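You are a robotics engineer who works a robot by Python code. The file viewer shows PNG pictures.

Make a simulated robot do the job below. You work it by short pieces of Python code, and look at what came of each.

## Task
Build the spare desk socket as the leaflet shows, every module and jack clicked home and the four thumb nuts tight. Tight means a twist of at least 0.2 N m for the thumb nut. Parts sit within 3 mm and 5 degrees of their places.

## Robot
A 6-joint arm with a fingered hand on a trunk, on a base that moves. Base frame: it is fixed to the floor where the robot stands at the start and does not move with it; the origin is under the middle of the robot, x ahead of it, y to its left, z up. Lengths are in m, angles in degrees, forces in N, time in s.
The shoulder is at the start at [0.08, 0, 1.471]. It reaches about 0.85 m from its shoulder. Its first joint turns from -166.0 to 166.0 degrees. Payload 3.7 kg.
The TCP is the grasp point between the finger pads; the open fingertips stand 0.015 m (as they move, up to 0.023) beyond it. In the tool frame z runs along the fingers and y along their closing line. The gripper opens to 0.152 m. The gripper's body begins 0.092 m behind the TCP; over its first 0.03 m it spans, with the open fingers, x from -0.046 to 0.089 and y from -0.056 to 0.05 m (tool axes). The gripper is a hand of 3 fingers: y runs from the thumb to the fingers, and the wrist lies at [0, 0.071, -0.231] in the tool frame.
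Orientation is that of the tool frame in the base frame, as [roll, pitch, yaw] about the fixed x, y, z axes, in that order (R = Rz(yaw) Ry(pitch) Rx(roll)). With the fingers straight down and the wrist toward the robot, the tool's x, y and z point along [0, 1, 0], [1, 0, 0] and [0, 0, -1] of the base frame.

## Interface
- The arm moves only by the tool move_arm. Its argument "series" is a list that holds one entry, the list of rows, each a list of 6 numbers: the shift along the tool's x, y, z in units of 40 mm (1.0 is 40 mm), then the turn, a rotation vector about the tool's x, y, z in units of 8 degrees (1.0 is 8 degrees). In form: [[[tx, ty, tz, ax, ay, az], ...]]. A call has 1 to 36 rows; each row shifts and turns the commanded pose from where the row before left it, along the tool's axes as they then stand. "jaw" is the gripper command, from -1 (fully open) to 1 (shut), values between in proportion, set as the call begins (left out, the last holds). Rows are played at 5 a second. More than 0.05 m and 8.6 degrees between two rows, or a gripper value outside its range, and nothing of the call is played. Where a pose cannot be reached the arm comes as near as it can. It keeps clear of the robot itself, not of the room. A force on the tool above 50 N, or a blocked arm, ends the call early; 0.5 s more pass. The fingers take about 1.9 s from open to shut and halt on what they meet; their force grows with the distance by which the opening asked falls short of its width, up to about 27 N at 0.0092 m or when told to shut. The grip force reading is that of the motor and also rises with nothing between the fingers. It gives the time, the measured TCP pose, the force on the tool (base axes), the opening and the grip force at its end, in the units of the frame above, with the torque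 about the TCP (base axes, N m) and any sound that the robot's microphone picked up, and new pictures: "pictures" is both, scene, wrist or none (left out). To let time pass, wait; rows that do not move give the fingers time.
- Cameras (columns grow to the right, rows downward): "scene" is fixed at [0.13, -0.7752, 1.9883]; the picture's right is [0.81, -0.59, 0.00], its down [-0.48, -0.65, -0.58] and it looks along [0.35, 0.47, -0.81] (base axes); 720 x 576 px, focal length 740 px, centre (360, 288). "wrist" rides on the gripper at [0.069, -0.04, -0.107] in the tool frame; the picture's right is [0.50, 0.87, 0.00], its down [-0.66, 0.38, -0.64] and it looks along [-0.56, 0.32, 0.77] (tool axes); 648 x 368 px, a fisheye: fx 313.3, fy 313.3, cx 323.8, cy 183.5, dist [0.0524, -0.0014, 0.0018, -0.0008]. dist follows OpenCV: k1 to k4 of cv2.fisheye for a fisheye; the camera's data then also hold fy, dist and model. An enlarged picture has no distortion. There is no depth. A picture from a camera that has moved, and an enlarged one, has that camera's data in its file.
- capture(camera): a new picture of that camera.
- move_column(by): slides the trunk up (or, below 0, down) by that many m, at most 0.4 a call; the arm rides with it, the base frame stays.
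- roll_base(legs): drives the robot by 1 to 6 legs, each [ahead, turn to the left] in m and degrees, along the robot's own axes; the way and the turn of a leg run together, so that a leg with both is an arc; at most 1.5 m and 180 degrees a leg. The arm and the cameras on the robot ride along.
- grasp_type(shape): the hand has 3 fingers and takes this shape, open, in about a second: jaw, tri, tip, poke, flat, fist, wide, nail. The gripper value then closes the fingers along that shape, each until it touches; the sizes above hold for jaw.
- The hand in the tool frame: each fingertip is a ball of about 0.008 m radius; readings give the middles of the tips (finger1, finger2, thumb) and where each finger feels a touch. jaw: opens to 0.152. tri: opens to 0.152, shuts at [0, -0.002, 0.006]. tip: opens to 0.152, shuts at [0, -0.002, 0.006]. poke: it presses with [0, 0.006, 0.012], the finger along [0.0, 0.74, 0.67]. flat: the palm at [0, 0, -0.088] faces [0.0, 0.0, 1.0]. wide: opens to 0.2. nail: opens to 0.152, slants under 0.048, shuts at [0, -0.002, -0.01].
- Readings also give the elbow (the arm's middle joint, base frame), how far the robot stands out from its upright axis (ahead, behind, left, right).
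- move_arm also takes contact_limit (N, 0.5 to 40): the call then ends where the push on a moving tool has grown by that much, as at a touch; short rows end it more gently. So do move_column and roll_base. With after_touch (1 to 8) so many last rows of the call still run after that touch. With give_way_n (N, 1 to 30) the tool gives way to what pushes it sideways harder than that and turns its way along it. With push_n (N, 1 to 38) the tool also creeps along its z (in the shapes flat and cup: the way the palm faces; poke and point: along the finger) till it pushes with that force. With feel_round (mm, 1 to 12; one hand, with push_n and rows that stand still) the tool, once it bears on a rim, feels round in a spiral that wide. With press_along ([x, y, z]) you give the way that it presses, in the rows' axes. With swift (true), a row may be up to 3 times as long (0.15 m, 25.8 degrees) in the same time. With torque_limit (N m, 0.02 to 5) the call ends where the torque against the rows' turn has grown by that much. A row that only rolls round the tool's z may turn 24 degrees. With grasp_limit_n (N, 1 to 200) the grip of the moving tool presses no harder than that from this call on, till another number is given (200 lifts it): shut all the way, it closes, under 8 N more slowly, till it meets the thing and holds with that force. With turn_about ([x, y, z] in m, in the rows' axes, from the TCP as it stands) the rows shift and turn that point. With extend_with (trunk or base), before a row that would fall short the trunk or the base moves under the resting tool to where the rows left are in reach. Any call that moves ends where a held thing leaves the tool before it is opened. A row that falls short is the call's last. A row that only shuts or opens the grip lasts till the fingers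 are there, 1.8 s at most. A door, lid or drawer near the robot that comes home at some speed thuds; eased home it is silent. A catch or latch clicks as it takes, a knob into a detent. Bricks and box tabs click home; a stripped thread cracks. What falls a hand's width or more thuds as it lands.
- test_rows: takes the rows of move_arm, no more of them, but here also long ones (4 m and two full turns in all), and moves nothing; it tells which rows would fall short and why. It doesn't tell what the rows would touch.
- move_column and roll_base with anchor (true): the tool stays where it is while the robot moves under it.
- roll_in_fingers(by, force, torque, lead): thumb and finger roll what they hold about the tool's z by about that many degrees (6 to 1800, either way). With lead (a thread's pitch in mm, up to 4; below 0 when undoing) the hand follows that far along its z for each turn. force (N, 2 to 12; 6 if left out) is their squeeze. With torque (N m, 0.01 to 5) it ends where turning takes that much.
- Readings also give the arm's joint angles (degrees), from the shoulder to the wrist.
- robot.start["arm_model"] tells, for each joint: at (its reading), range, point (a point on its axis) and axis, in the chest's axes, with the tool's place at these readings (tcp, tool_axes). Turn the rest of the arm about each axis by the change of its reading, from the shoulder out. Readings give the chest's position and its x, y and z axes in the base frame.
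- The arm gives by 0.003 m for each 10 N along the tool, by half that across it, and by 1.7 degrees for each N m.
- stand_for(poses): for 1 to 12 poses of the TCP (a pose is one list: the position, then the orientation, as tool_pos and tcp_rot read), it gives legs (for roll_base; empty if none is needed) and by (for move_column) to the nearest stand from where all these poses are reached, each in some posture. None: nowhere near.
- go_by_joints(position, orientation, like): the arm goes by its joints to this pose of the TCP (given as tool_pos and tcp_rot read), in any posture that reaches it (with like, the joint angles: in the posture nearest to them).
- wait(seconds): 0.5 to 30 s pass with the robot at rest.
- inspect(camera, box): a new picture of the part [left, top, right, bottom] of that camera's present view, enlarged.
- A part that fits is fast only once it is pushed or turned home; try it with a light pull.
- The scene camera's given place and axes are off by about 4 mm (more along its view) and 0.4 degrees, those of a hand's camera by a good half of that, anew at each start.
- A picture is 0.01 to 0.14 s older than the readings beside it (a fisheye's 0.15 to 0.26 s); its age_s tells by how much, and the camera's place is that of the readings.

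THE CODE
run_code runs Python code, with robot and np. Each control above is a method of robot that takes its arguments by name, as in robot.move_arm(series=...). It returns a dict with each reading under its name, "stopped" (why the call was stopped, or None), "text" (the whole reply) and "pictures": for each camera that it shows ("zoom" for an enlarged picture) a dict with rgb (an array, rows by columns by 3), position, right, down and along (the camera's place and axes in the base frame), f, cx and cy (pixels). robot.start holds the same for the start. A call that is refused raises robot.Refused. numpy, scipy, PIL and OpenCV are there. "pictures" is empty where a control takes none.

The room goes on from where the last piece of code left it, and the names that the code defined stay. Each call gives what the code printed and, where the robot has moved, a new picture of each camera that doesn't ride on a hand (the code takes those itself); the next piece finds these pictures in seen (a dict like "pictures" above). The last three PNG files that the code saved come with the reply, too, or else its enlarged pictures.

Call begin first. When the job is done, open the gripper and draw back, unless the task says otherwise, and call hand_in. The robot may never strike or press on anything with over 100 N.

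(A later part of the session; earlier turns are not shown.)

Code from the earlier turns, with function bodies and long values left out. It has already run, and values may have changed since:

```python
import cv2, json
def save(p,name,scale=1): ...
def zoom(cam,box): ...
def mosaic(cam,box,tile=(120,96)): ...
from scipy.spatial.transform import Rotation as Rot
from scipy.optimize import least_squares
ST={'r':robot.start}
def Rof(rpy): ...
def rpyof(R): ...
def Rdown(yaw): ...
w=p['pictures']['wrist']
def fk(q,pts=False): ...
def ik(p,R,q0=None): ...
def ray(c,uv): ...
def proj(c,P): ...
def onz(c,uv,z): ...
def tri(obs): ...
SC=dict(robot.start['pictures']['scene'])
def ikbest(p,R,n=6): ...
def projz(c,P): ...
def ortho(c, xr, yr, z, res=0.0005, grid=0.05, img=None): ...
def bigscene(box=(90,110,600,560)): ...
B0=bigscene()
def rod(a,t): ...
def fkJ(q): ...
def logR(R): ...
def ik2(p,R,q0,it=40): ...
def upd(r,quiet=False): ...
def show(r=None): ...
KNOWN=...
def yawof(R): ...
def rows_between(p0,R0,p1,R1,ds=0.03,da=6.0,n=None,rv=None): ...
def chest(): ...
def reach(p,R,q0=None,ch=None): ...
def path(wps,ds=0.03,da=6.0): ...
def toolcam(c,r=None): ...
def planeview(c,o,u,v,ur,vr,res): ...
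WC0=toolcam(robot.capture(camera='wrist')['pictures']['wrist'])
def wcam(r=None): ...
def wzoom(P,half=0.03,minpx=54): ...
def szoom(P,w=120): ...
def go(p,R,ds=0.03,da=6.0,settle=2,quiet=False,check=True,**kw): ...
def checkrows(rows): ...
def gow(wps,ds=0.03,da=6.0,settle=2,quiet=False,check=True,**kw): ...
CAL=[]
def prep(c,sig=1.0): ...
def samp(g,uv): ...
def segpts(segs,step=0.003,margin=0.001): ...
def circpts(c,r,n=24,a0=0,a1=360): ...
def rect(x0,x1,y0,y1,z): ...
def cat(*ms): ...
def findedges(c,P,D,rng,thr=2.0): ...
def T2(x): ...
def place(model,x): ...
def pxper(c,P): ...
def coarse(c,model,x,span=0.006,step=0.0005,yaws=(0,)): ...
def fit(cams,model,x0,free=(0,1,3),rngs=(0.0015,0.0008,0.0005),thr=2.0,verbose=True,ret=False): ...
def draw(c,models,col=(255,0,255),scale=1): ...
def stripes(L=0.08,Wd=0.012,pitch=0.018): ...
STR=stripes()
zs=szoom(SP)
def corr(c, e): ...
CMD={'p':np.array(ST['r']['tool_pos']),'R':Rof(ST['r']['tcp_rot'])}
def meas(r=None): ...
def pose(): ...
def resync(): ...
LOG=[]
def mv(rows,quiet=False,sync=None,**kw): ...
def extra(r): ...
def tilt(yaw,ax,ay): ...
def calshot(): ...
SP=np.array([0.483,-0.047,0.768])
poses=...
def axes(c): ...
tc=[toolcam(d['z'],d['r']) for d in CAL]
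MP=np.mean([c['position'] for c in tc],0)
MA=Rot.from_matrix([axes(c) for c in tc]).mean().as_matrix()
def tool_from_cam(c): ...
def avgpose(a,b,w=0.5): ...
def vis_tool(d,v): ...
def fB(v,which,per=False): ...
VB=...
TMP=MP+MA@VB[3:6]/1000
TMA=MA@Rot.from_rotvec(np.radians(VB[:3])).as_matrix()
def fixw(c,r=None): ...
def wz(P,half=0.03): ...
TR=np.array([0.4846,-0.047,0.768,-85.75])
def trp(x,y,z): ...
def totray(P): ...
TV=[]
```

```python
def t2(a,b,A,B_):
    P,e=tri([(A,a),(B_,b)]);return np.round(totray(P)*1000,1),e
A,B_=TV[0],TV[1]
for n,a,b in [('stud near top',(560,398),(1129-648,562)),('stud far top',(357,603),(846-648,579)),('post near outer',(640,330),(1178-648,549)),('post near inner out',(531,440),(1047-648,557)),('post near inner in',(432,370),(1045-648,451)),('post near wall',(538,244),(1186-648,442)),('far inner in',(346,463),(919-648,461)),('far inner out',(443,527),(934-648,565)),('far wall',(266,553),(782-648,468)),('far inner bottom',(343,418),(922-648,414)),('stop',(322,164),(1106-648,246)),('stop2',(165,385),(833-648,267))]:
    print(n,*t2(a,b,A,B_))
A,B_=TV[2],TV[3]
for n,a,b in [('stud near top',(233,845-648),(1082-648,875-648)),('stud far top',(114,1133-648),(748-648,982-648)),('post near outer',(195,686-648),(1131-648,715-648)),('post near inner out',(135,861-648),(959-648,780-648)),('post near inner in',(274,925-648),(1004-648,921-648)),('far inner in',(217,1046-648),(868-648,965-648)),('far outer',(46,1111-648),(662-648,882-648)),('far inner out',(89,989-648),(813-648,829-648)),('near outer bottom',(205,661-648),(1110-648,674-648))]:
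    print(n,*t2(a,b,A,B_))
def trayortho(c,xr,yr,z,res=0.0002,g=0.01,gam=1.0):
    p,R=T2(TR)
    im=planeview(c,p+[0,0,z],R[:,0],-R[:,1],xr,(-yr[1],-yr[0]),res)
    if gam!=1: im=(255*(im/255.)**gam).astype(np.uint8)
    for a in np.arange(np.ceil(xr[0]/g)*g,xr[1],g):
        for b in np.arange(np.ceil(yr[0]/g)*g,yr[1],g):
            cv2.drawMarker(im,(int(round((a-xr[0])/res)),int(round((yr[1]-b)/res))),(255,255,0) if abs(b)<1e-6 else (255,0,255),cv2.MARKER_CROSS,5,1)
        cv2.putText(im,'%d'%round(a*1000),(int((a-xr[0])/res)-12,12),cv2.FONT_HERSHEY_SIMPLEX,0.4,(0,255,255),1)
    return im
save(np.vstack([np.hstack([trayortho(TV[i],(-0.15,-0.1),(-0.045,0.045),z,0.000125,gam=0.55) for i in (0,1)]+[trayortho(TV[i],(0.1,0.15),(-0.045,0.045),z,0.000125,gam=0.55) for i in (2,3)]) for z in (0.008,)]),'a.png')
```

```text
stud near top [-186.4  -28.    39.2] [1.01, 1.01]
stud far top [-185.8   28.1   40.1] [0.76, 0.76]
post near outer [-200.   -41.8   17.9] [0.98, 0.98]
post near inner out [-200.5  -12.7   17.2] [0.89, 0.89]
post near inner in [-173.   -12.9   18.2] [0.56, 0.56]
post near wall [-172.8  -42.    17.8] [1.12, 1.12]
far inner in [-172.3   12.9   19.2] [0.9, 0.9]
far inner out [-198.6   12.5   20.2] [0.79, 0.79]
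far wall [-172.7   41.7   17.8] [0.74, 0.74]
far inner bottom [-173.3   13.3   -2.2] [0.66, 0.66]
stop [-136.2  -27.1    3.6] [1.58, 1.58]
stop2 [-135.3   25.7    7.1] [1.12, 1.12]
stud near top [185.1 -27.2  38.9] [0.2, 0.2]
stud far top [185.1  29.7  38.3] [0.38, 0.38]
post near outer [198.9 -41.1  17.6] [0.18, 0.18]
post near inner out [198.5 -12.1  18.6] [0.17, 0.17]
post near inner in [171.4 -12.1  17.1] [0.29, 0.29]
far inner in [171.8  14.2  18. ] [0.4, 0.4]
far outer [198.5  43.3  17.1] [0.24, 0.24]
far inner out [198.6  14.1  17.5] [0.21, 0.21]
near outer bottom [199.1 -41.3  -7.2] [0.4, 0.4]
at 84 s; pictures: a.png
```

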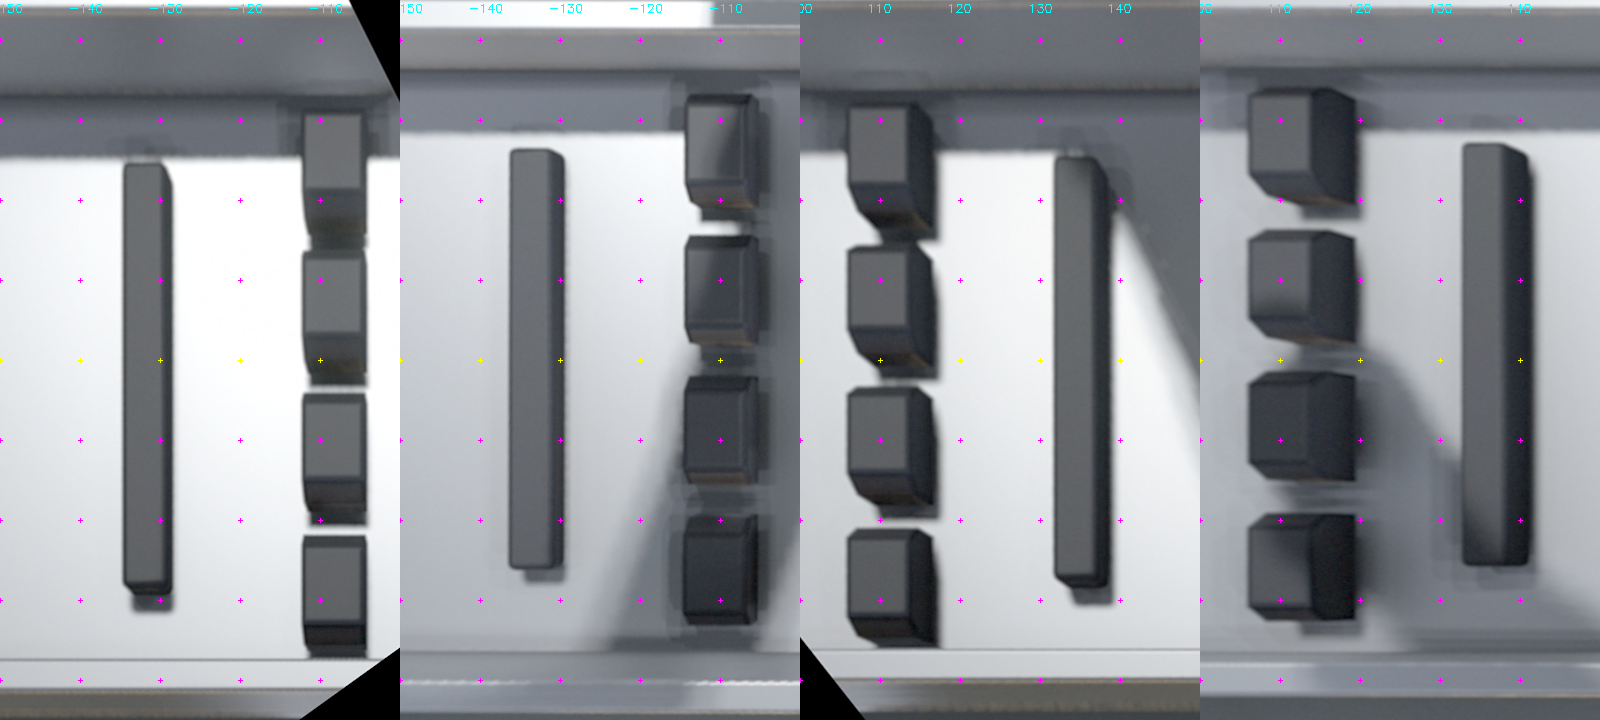

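```python
def postmodel(sx,xo=0.1993,xi=0.1723,yo=0.042,yi=0.013,h=0.018,xs=0.1855,ys=0.028,hs=0.039,rs=0.002):
    ms=[]
    for sy in (-1,1):
        ms.append(segpts(rect(sx*xi,sx*xo,sy*yi,sy*yo,h),step=0.002,margin=0.002))
        ms.append(circpts((sx*xs,sy*ys,hs),rs,16))
    return cat(*ms)
zsL=szoom(trp(-0.15,0,0.01))
def sub(B,P,w=720,h=576):
    u=proj(B,P);l=int(u[0]-w/2);t=int(u[1]-h/2)
    c={k:v for k,v in B.items() if not k.startswith('_')};c['rgb']=B['rgb'][t:t+h,l:l+w];c['cx']=B['cx']-l;c['cy']=B['cy']-t;return c
zsR=sub(B0,trp(0.16,0,0.01));zsM=zs
XL=coarse(zsL,postmodel(-1),TR,0.009);XL,oL=fit([zsL],postmodel(-1),XL,ret=True)
XR=coarse(zsR,postmodel(1),TR,0.009);XR,oR=fit([zsR],postmodel(1),XR,ret=True)
XM,oM=fit([zsM],STR,[0.4792,-0.0428,0.768,-85.4],ret=True)
ims=[draw(zsL,place(postmodel(-1),XL)),draw(zsR,place(postmodel(1),XR))]
for v,sx in zip(TV,(-1,-1,1,1)):
    x=coarse(v,postmodel(sx),TR,0.002);x=fit([v],postmodel(sx),x,free=(0,1,2,3));v['x']=x
    p,R=T2(x);print('  end centre',p+R@[sx*0.1855,0,0])
    xx=fit([v],lambda x:postmodel(sx,xi=x[6],yi=x[7],xs=x[8],ys=x[9],hs=x[10],rs=x[11]),np.r_[x,0,0,0.1723,0.013,0.1855,0.028,0.039,0.002],free=(0,1,2,3,6,7,9,10,11))
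save(np.hstack(ims),'a.png')
```

```text
fit [  0.48    -0.0392   0.768  -85.3885] n [117] med 0.14 mm inl 0.76
fit [  0.4798  -0.0429   0.768  -85.1561] n [130] med 0.07 mm inl 0.88
fit [  0.4795  -0.0425   0.768  -85.3848] n [186] med 0.06 mm inl 0.94
fit [  0.485   -0.047    0.7683 -85.5836] n [117] med 0.07 mm inl 0.89
  end centre [0.4707 0.138  0.7683]
fit [  0.4852  -0.0469   0.7681 -85.5317   0.       0.       0.1715   0.013    0.1855   0.0283   0.0392   0.0021] n [129] med 0.05 mm inl 0.97
fit [  0.4848  -0.0453   0.7684 -85.8083] n [125] med 0.13 mm inl 0.74
  end centre [0.4713 0.1398 0.7684]
fit [  0.4848  -0.0451   0.7681 -85.8113   0.       0.       0.1717   0.0128   0.1855   0.0281   0.0394   0.002 ] n [131] med 0.04 mm inl 0.91
fit [  0.4855  -0.0465   0.7681 -85.7263] n [110] med 0.06 mm inl 0.96
  end centre [ 0.4993 -0.2315  0.7681]
fit [  0.4862  -0.0465   0.7667 -85.7826   0.       0.       0.1715   0.0131   0.1855   0.0286   0.0389   0.0021] n [131] med 0.04 mm inl 0.87
fit [  0.4848  -0.0473   0.7705 -85.5204] n [129] med 0.07 mm inl 0.88
  end centre [ 0.4993 -0.2322  0.7705]
fit [  0.4847  -0.047    0.7695 -85.5141   0.       0.       0.1722   0.0129   0.1855   0.0284   0.0392   0.0022] n [131] med 0.05 mm inl 0.90
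at 84 s; pictures: a.png
```

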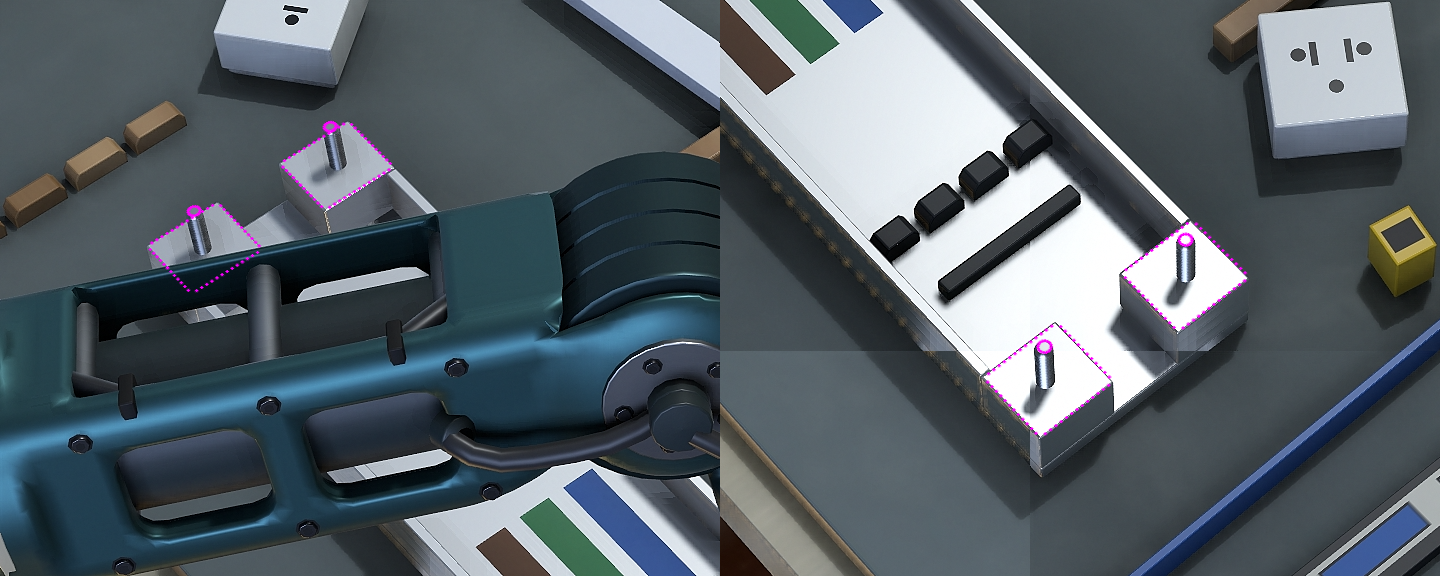

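```python
TR=np.array([0.4851,-0.0465,0.768,-85.64])
upd(robot.move_column(by=-0.07));resync()
PV={}
def look(name,P,half=0.035):
    z=wz(P,half)
    if z is not None: PV.setdefault(name,[]).append(z)
    return z
go((0.58,-0.22,0.87),120,settle=3)
a=look('w1',(0.61,-0.195,0.78));b=look('jack1',(0.592,-0.258,0.775),0.02);c=look('w2',(0.70,-0.215,0.78));
go((0.60,-0.10,0.87),135,settle=3)
d=look('red',(0.655,-0.055,0.78));e=look('grom1',(0.572,-0.05,0.775));f=look('nut1',(0.635,-0.115,0.77),0.022)
save(np.vstack([np.hstack([v['rgb'] for v in (a,b,c)]),np.hstack([v['rgb'] for v in (d,e,f)])]),'a.png')
```

```text
t=85.2 p=[ 0.4996 -0.2273  0.7864] yaw=134.90 tilt=[ 0.28 -0.28] F=[0.1 0.9 2.2] T=[ 0.   -0.06  0.02] op=0.1512 gf=0.0  touch: [-, [-0.0714, 0.0388, 0.0103], [0.0003, -0.0839, 0.013]]
t=86.7 p=[ 0.5801 -0.2189  0.8691] yaw=120.20 tilt=[-0.04 -0.14] F=[-0.1 -0.3 -0.3] T=[0.02 0.   0.  ] op=0.1514 gf=0.1  mean force: [0.07, -0.15, 0.36]
   dp [ 0.1  1.1 -0.9] dr [-0.14  0.04  0.2 ]
t=88.4 p=[ 0.5982 -0.0991  0.8694] yaw=135.30 tilt=[0.14 0.  ] F=[0.3 0.6 0.1] T=[0.   0.01 0.01] op=0.1514 gf=0.1  mean force: [-0.03, -0.08, 0.28]
   dp [-1.8  0.9 -0.6] dr [ 0.   -0.14  0.3 ]
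at 88 s; pictures: scene, a.png
```

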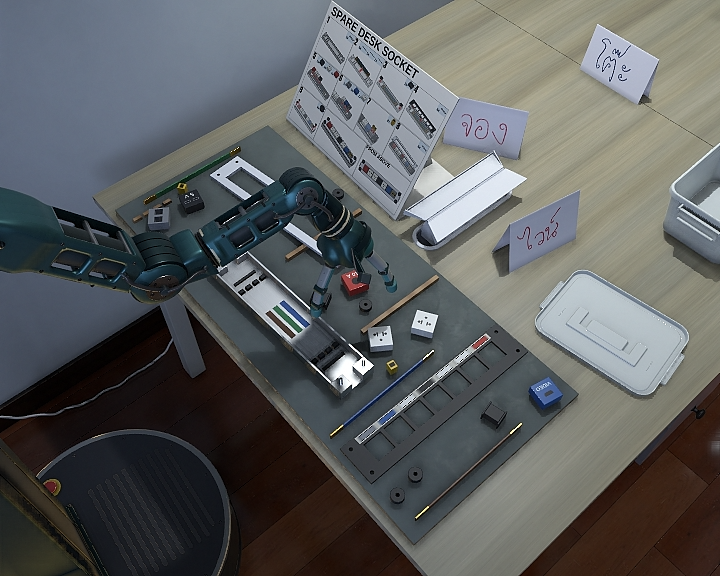

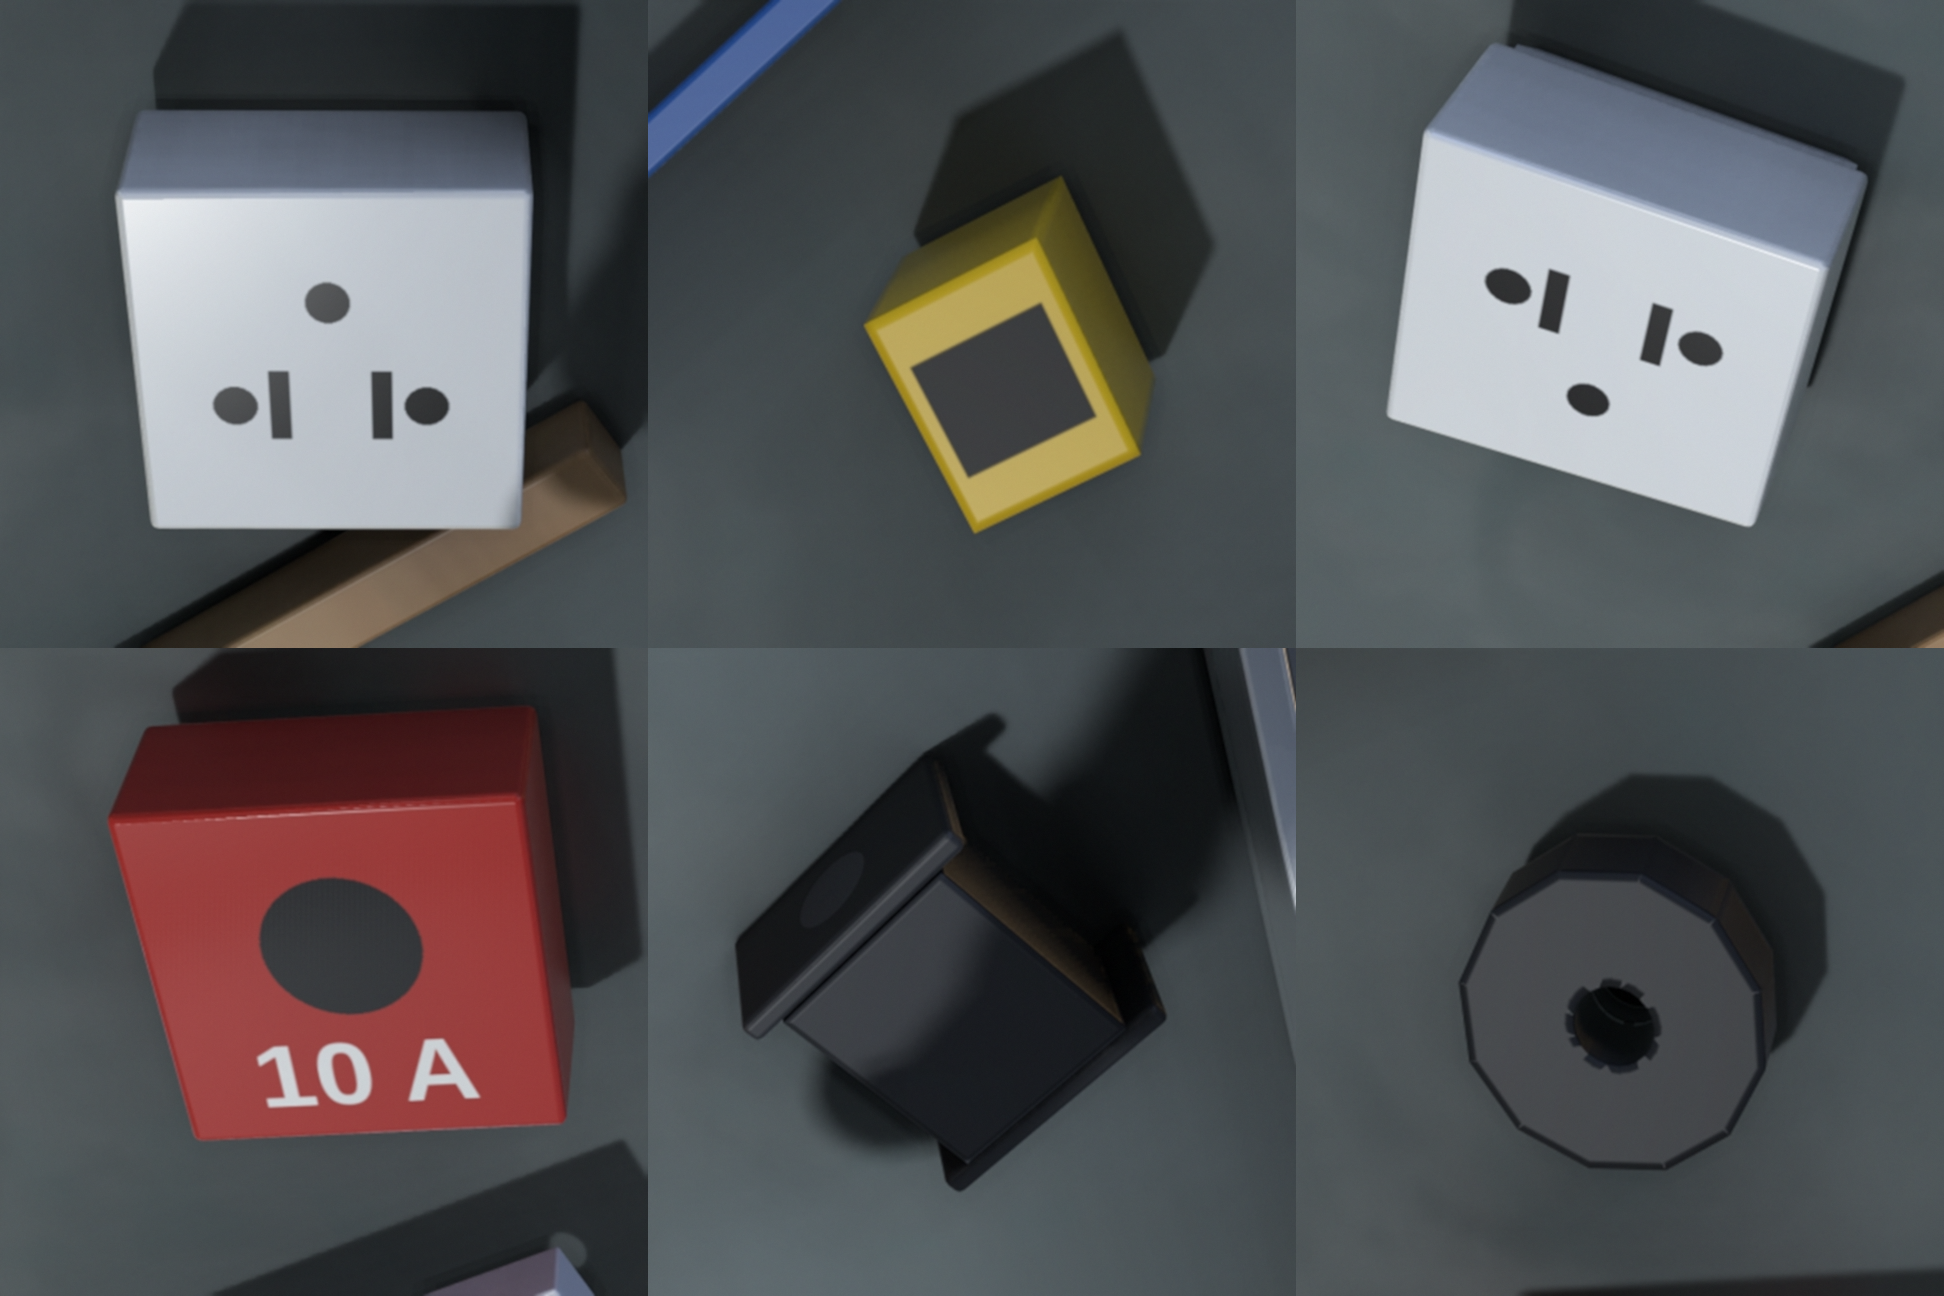

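```python
z=szoom((0.53,-0.24,0.77),180);save(z,'a.png',1.5)
z0=sub(B0,np.array((0.53,-0.24,0.77)),1080,864);save(z0,'b.png')
```

```text
at 88 s; pictures: a.png, b.png
```

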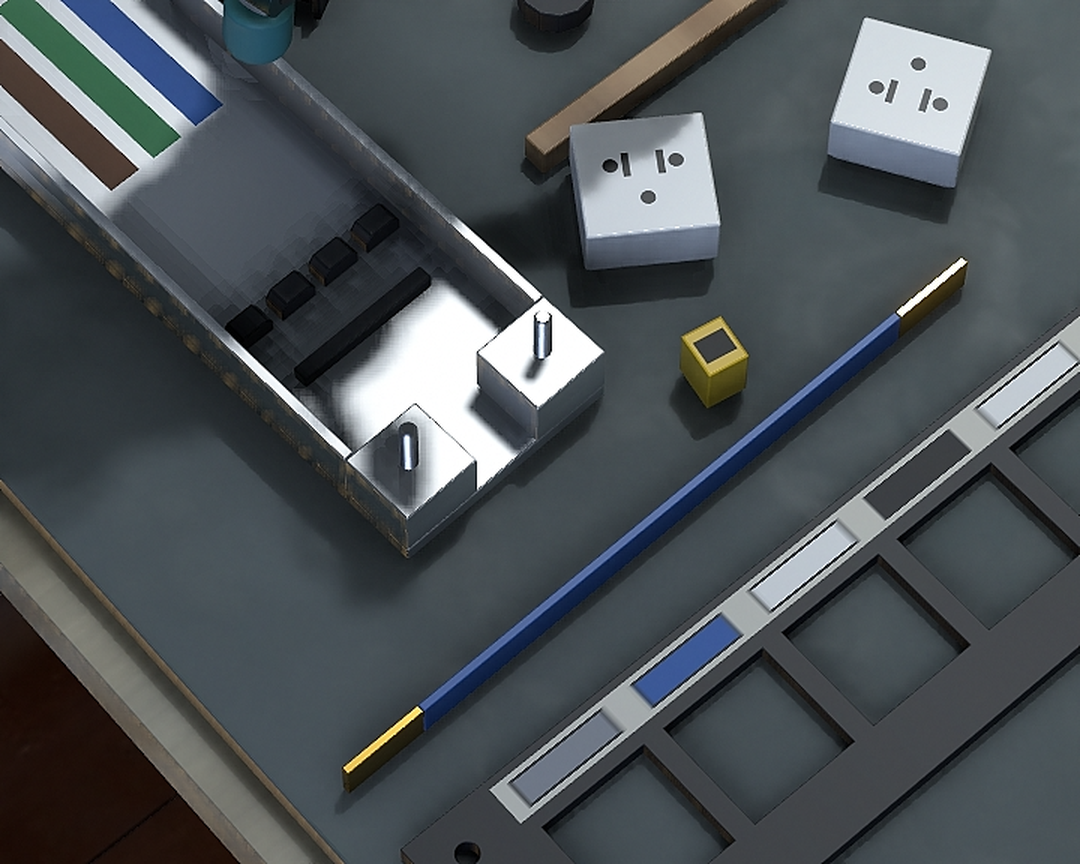

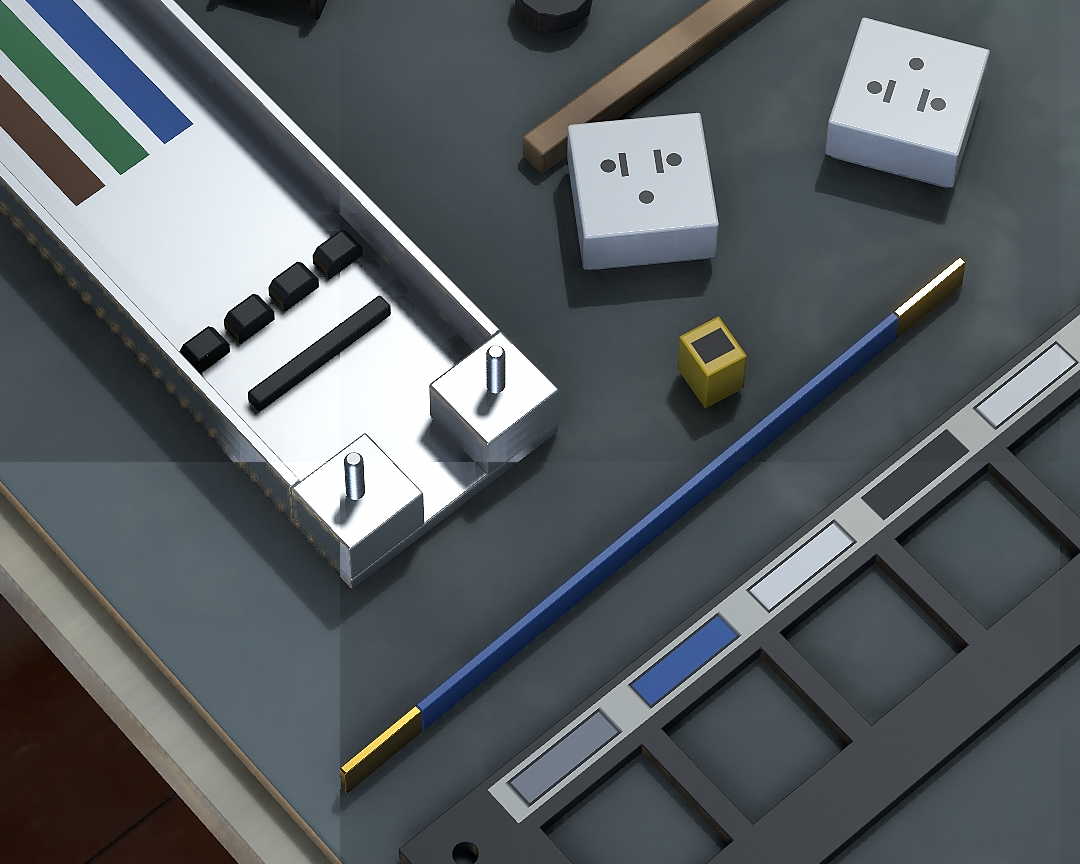

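```python
def oview(c,P,half,z=None,res=None,g=0.01,yaw=-90,gam=1.0,n=480):
    P=np.array(P,float)
    if z is not None: P[2]=z
    R=Rot.from_euler('z',yaw,degrees=True).as_matrix();res=2*half/n
    im=planeview(c,P,R[:,0],-R[:,1],(-half,half-res/2),(-half,half-res/2),res)
    if gam!=1: im=(255*(im/255.)**gam).astype(np.uint8)
    if g:
        k=int(half/g)
        for a in range(-k,k+1):
            for b in range(-k,k+1):
                cv2.drawMarker(im,(int(round((a*g+half)/res)),int(round((b*g+half)/res))),(255,255,0) if a==0 or b==0 else (255,0,255),cv2.MARKER_CROSS,5,1)
    return im
def bpx(u,v): return ((u-B0['cx'])/6+SC['cx'],)
# pixel pairs: wrist view vs. scene mosaic b (offset 210,230)
def sp(u,v,o=(210,230)): return (o[0]+u/6,o[1]+v/6)
pairs=[('w1',(327,302),sp(1026,659)),('w2',(1588-1296,400),sp(1296,525)),('red',(341,946-648),sp(876,305)),('nut1',(1614-1296,1025-648),sp(934,446)),('jack1',(1004-648,391),sp(1093,806))]
def fS(e,ret=False):
    out=[]
    for z_,o,m in ((zsL,oL,postmodel(-1)),(zsR,oR,postmodel(1)),(zsM,oM,STR)):
        ok,ee,n,k=o[0];P,_=place(m,[0.4851,-0.0465,0.768,-85.64])
        out.append((((proj(corr(z_,e),P)-ee)*n).sum(1)/k*1000)[ok]*0.2)
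    S=corr(SC,e);Ps=[]
    for nme,a,b in pairs:
        o1,d1=ray(PV[nme][0],a);o2,d2=ray(S,b);nn=np.cross(d1,d2)
        out.append([(o1-o2)@nn/np.linalg.norm(nn)*1000]);Ps.append(tri([(PV[nme][0],a),(S,b)]))
    if ret: return Ps,out
    return np.concatenate(out+[e[:3]/0.4*0.4,e[3:6]/np.array([4,4,10])*0.4])
s=least_squares(fS,np.zeros(6),loss='soft_l1',f_scale=0.5);ES=s.x;print(ES)
Ps,out=fS(ES,True)
for a,b in zip(pairs,Ps): print(a[0],b)
print([np.round(np.sqrt(np.mean(np.square(o)))*5,2) for o in out[:3]])
```

```text
[ 0.0449  0.4285  0.1095 -4.5342  2.6384 10.2005]
w1 (array([ 0.6061, -0.2017,  0.7847]), [0.3, 0.3])
w2 (array([ 0.7056, -0.2148,  0.7879]), [0.14, 0.14])
red (array([ 0.6542, -0.057 ,  0.7756]), [0.19, 0.19])
nut1 (array([ 0.636 , -0.1143,  0.7749]), [0.28, 0.28])
jack1 (array([ 0.5901, -0.2565,  0.7847]), [0.28, 0.28])
[np.float64(0.4), np.float64(0.45), np.float64(0.36)]
at 88 s; pictures: none, as the robot has not moved
```

```python
go((0.56,-0.08,0.86),85,settle=3)
d=look('red',(0.654,-0.057,0.785));e=look('grom1',(0.572,-0.05,0.775));f=look('nut1',(0.636,-0.114,0.775),0.022)
go((0.54,-0.22,0.86),65,settle=3)
a=look('w1',(0.606,-0.2,0.785));b=look('jack1',(0.59,-0.257,0.78),0.02);c=look('w2',(0.705,-0.215,0.785));
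save(np.vstack([np.hstack([v['rgb'] for v in (a,b,c)]),np.hstack([v['rgb'] for v in (d,e,f)])]),'a.png')
```

```text
t=90.9 p=[ 0.5587 -0.0776  0.8601] yaw=85.20 tilt=[0. 0.] F=[-1.3  0.3  0.5] T=[-0.03  0.   -0.01] op=0.1514 gf=0.0  mean force: [0.22, 0.02, 0.49]
   dp [-1.3  2.4  0.1] dr [ 0.  -0.   0.2]
t=92.6 p=[ 0.5365 -0.22    0.858 ] yaw=65.20 tilt=[-0.41  0.08] F=[-0.8  0.1 -0.1] T=[ 0.03  0.02 -0.02] op=0.1514 gf=0.0  mean force: [0.1, -0.2, 0.14]
   dp [-3.5 -0.  -2. ] dr [0.08 0.4  0.2 ]
at 93 s; pictures: scene, a.png
```

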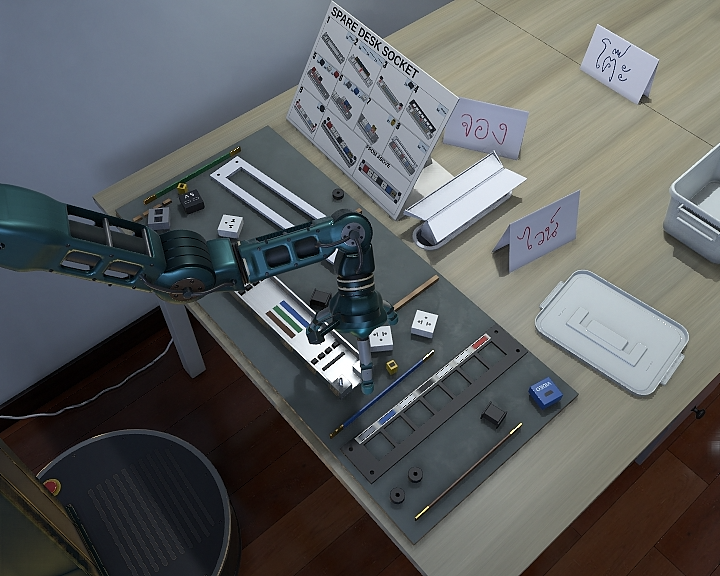

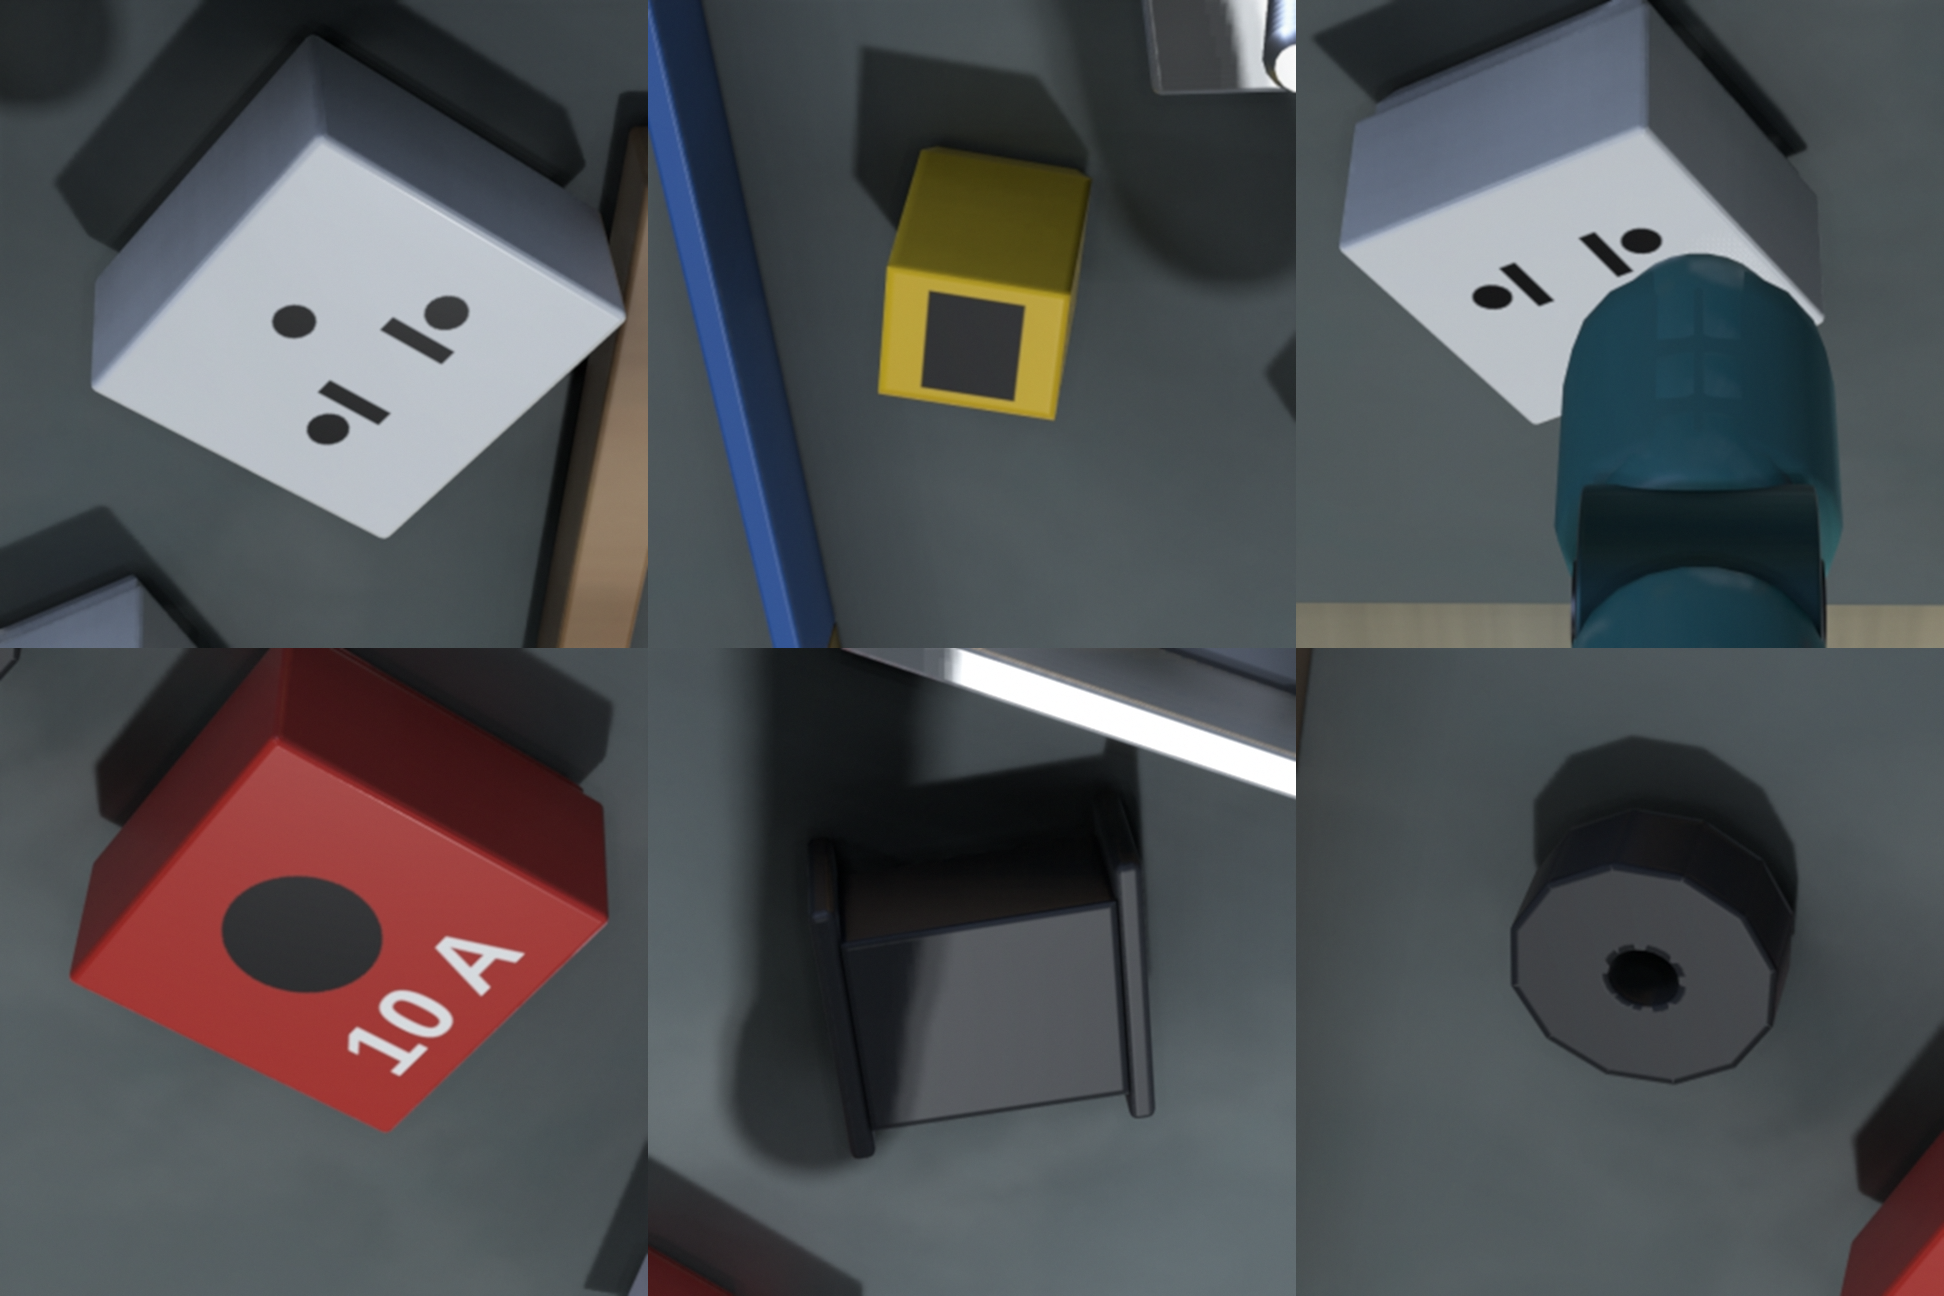

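```python
second={'w1':(294,321),'red':(303,934-648),'nut1':(1644-1296,978-648),'jack1':(973-648,346)}
LM=[]
for nme,a,b in pairs:
    if nme in second:
        P,e=tri([(PV[nme][0],a),(PV[nme][1],second[nme])]);print(nme,P,e);LM.append((P,b))
P,e=tri([(PV['w2'][0],(1508-1296,286)),(PV['w2'][1],(1492-1296,297))]);print(P,e);LM.append((P,sp(1318,566)))
def fS2(e,ret=False):
    out=[]
    for z_,o,m in ((zsL,oL,postmodel(-1)),(zsR,oR,postmodel(1)),(zsM,oM,STR)):
        ok,ee,n,k=o[0];P,_=place(m,[0.4851,-0.0465,0.768,-85.64])
        out.append((((proj(corr(z_,e),P)-ee)*n).sum(1)/k*1000)[ok]*0.2)
    S=corr(SC,e)
    for P,b in LM: out.append((proj(S,P)-b)*2*0.7)
    if ret: return out
    return np.concatenate(out+[e[:3]/0.4*0.4,e[3:6]/np.array([4,4,10])*0.4])
s=least_squares(fS2,ES,loss='soft_l1',f_scale=0.5);ES=s.x;print(ES,fS2(ES,True)[3:])
def T3(n,a,b): 
    P,e=tri([(PV[n][0],a),(PV[n][1],b)]);return P
def dist(a,b): return round(float(np.linalg.norm(a-b))*1000,1)
# white module
c=[onz(PV['w1'][0],u,0.7855) for u in [(116,192),(533,191),(522,529),(152,528)]]
print('module sides',[dist(c[i],c[(i+1)%4]) for i in range(4)])
def height(cam,top_uv,bot_uv,ztop):
    P=onz(cam,top_uv,ztop);o,d=ray(cam,bot_uv);t=((P-o)[:2]@d[:2])/(d[:2]@d[:2]);return P,(o+t*d)[2]
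print('module shoulder z',height(PV['w1'][1],(320,138),(313,33),0.7855)[1],height(PV['w2'][0],(1424-1296,130),(1493-1296,42),0.7855)[1])
c=[T3('jack1',a,b) for a,b in [((864-648,324),(879-648,393)),((1036-648,237),(888-648,266)),((1141-648,455),(1072-648,293)),((975-648,534),(1055-648,419))]]
print('jack',np.array(c),[dist(c[i],c[(i+1)%4]) for i in range(4)],height(PV['jack1'][1],(1072-648,293),(1091-648,178),np.mean(c,0)[2])[1])
c=[T3('grom1',a,b) for a,b in [((942-648,873-648),(844-648,945-648)),((1125-648,1025-648),(1114-648,903-648)),((967-648,1164-648),(1127-648,1092-648)),((785-648,1021-648),(871-648,1130-648))]]
print('grom body',np.array(c),[dist(c[i],c[(i+1)%4]) for i in range(4)])
c=[T3('grom1',a,b) for a,b in [((958-648,838-648),(821-648,915-648)),((1160-648,1018-648),(1128-648,868-648)),((958-648,1186-648),(1143-648,1112-648)),((752-648,1032-648),(863-648,1153-648))]]
print('grom flange',np.array(c),[dist(c[i],c[(i+1)%4]) for i in range(4)],height(PV['grom1'][1],(1128-648,868-648),(1106-648,790-648),np.mean(c,0)[2])[1])
zn=LM[2][0][2]
c=[onz(PV['nut1'][0],(u-1296,v-648),zn) for u,v in [(1460,983),(1768,1066),(1560,871),(1666,1170),(1573,1025),(1654,1027)]]
print('nut',dist(c[0],c[1]),dist(c[2],c[3]),dist(c[4],c[5]),height(PV['nut1'][1],(1612-1296,866-648),(1634-1296,808-648),zn)[1])
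```

```text
w1 [ 0.6051 -0.2027  0.7862] [0.59, 0.59]
red [ 0.6508 -0.0625  0.7842] [0.13, 0.13]
nut1 [ 0.6367 -0.114   0.773 ] [0.21, 0.21]
jack1 [ 0.5897 -0.2567  0.7838] [0.52, 0.52]
[ 0.7022 -0.2308  0.7862] [0.73, 0.73]
[-0.0254  0.4037  0.1697 -3.7055  1.0334  9.2276] [array([-0.3793, -0.0887]), array([0.2892, 0.0431]), array([0.3276, 0.217 ]), array([-0.4651,  0.4161]), array([ 0.0812, -0.1353])]
module sides [43.0, 42.9, 43.2, 42.7]
module shoulder z 0.7654192319022707 0.7660840727181271
jack [[ 0.596  -0.2656  0.7836]
 [ 0.5817 -0.2641  0.7836]
 [ 0.5834 -0.2476  0.7833]
 [ 0.5978 -0.2492  0.7835]] [14.4, 16.5, 14.4, 16.5] 0.7639848257519197
grom body [[ 0.5719 -0.0662  0.7774]
 [ 0.5551 -0.0422  0.7772]
 [ 0.5748 -0.0283  0.7776]
 [ 0.5915 -0.053   0.7781]] [29.2, 24.1, 29.8, 23.7]
grom flange [[ 0.5696 -0.07    0.7777]
 [ 0.5512 -0.0428  0.7776]
 [ 0.5763 -0.0252  0.7774]
 [ 0.5954 -0.052   0.7771]] [32.9, 30.7, 32.9, 31.4] 0.7574712805528191
nut 26.1 26.1 6.8 0.7626726899062962
at 93 s; pictures: none, as the robot has not moved
```

```python
def sz(P,w=120):
    return corr(szoom(P,w),ES)
SCc=corr(SC,ES);B0c=corr(B0,ES)
def blend(w=0.6):
    CMD['p'],CMD['R']=avgpose(pose(),meas(),w)
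def gow(wps,ds=0.03,da=6.0,settle=2,quiet=False,check=True,fuse=True,**kw):
    rows=path(wps,ds,da)
    if check:
        e,q=checkrows(rows)
        if e>0.5:
            t=robot.test_rows(series=[rows[:36]])['text']
            if not t.startswith('every') or len(rows)>36: raise RuntimeError('reach %.1f %s %s'%(e,np.round(q),t))
    rows=rows+[[0]*6]*settle
    for i in range(0,len(rows),36):
        r=mv(rows[i:i+36],quiet=quiet,**kw)
        if r['stopped']: break
    if fuse and np.abs(np.array(rows)).sum()>0.25: blend()
    return r
def go(p,R,ds=0.03,da=6.0,settle=2,quiet=False,check=True,fuse=True,**kw):
    return gow([(p,R)],ds,da,settle,quiet,check,fuse,**kw)
def column(by):
    p,R=pose()
    assert by>0 or p[2]+by>0.85,'too low'
    r=upd(robot.move_column(by=by));resync();return r
resync()
go((0.50,-0.06,0.86),124,settle=3)
z=wz((0.495,-0.045,0.768),0.06)
x=coarse(z,STR,[0.495,-0.045,0.768,-82.6],0.004,yaws=(-0.5,0,0.5));x=fit([z],STR,x,free=(0,1,2,3))
zR=sz((0.519,-0.23,0.78));xr=coarse(zR,postmodel(1),np.r_[x[:2],0.768,x[3]],0.004);xr=fit([zR],postmodel(1),xr)
def vis():
    z=wzoom((0.495,-0.045,0.768),0.06)
    xx=fit([z],STR,coarse(z,STR,x,0.003),free=(0,1,2,3),verbose=False);xx=fit([z],STR,np.r_[xx,0,0],free=(0,1,2,3,4,5),verbose=False)
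    p,R=T2(xx);cp=R.T@(z['position']-p);cA=R.T@axes(z);p,R=T2(x);cp=p+R@cp;cA=R@cA
    Rt=cA@TMA.T;return cp-Rt@TMP,Rt
v0=vis()
for d in [(0,0,0),(0.5,0,0),(0.5,0,0),(-0.5,0,0),(0,1,0),(0,-1,0),(0,0,-3),(0,0,-3),(0,0,6)]:
    p,R=pose();go(p+np.array(d)/1000,R,quiet=True,fuse=False)
    v=vis();print(d,np.round((v[0]-v0[0])*1000,2),np.round(np.degrees(logR(v[1]@v0[1].T)),2),ST['r']['tool_pos']);v0=v
save(draw(zR,place(postmodel(1),xr)),'a.png')
```

```text
t=95.3 p=[ 0.5025 -0.0592  0.8609] yaw=123.80 tilt=[0.44 0.06] F=[-0.3  0.2 -0.1] T=[0.01 0.05 0.01] op=0.1514 gf=0.0  mean force: [0.04, 0.2, 0.25]
   dp [2.5 0.8 0.9] dr [ 0.06 -0.44 -0.2 ]
fit [  0.4945  -0.0474   0.768  -83.1921] n [186] med 0.05 mm inl 1.00
fit [  0.496   -0.0466   0.768  -83.167 ] n [120] med 0.16 mm inl 0.83
(0, 0, 0) [ 0.03 -0.46 -0.21] [ 0.13  0.05 -0.15] [0.5025, -0.0591, 0.861]
(0.5, 0, 0) [0.   0.03 0.13] [ 0.03 -0.05 -0.  ] [0.5032, -0.0584, 0.8594]
(0.5, 0, 0) [1.47 0.29 0.03] [0.01 0.04 0.01] [0.5035, -0.0599, 0.8602]
(-0.5, 0, 0) [-1.27 -0.39 -0.11] [ 0.01 -0.02  0.01] [0.5022, -0.0592, 0.8609]
(0, 1, 0) [ 0.03  0.05 -0.15] [-0.04 -0.04 -0.03] [0.5024, -0.0592, 0.8609]
(0, -1, 0) [-0.06 -0.24  0.14] [0.01 0.   0.02] [0.5021, -0.0604, 0.8603]
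(0, 0, -3) [-0.51 -0.65 -2.36] [ 0.01  0.06 -0.02] [0.5021, -0.0605, 0.8585]
(0, 0, -3) [ 1.33  0.12 -3.72] [-0.03  0.07  0.02] [0.5029, -0.06, 0.8554]
(0, 0, 6) [-0.36  0.63  5.78] [ 0.01 -0.2   0.01] [0.5033, -0.0595, 0.8606]
at 102 s; pictures: scene, a.png
```

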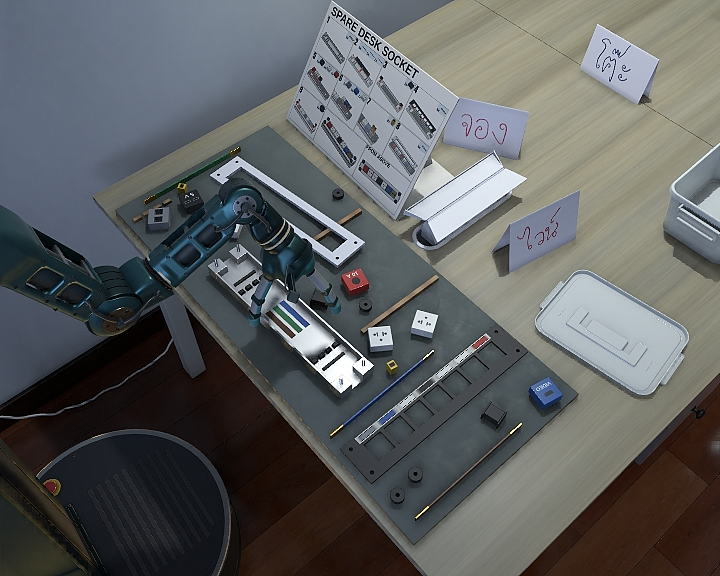

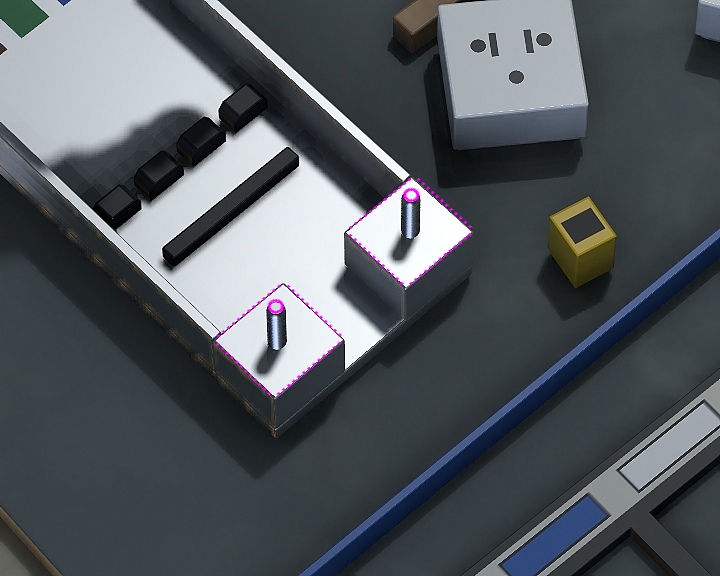

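```python
TR=np.array([0.4953,-0.047,0.768,-83.18])
print('right leg foot',onz(w,(548/2,322/2),0),'left leg foot',onz(SCc,(198,372),0))
print('table edge',[onz(SCc,u,0.755) for u in [(94,198),(250,385),(412,570)]])
print('right edge',[onz(SCc,u,0.755) for u in [(545,555),(720,372)]])
print('base rim',[onz(SCc,u,0.3) for u in [(130,430),(233,530),(200,455),(40,475)]])
gow([((0.42,-0.06,0.89),130),((0.33,-0.06,0.86),150)])
a=robot.capture(camera='wrist')['pictures']['wrist']
print(ST['r']['stands out'])
go((0.33,-0.06,0.84),tilt(110,20,-25))
b=robot.capture(camera='wrist')['pictures']['wrist']
print(ST['r']['stands out'])
save(np.vstack([a['rgb'],b['rgb']]),'a.png',2)
```

```text
right leg foot [ 0.4611 -0.5721 -0.    ] left leg foot [0.4002 0.4099 0.    ]
table edge [array([0.3287, 0.4869, 0.755 ]), array([ 0.3613, -0.1215,  0.755 ]), array([ 0.3944, -0.5607,  0.755 ])]
right edge [array([ 0.5825, -0.6708,  0.755 ]), array([ 1.0901, -0.6257,  0.755 ])]
base rim [array([0.1451, 0.1878, 0.3   ]), array([ 0.222 , -0.1738,  0.3   ]), array([0.251 , 0.0285, 0.3   ]), array([-0.0776,  0.2092,  0.3   ])]
t=103.7 p=[ 0.3297 -0.0578  0.8621] yaw=150.10 tilt=[ 0.11 -0.41] F=[-0.2 -0.5 -0.1] T=[0.02 0.   0.  ] op=0.1514 gf=0.0  mean force: [0.03, -0.06, 0.14]
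   dp [-0.3  2.2  2.1] dr [-0.41 -0.11  0.1 ]
[0.416, 0.268, 0.304, 0.304]
t=104.7 p=[ 0.3304 -0.0608  0.8552] yaw=139.20 tilt=[ 8.37 -0.45] F=[ 0.3 -0.8 -0.1] T=[ 0.05  0.01 -0.03] op=0.1514 gf=0.0  out of reach, approached as far as the arm can: row 3 (row 3: the arm would meet the robot's body; short by 0.002 m and 4.0 degrees)
   (resync) dp [ 0.4 -0.8 15.2]
[0.409, 0.268, 0.304, 0.304]
at 105 s; pictures: scene, a.png
```

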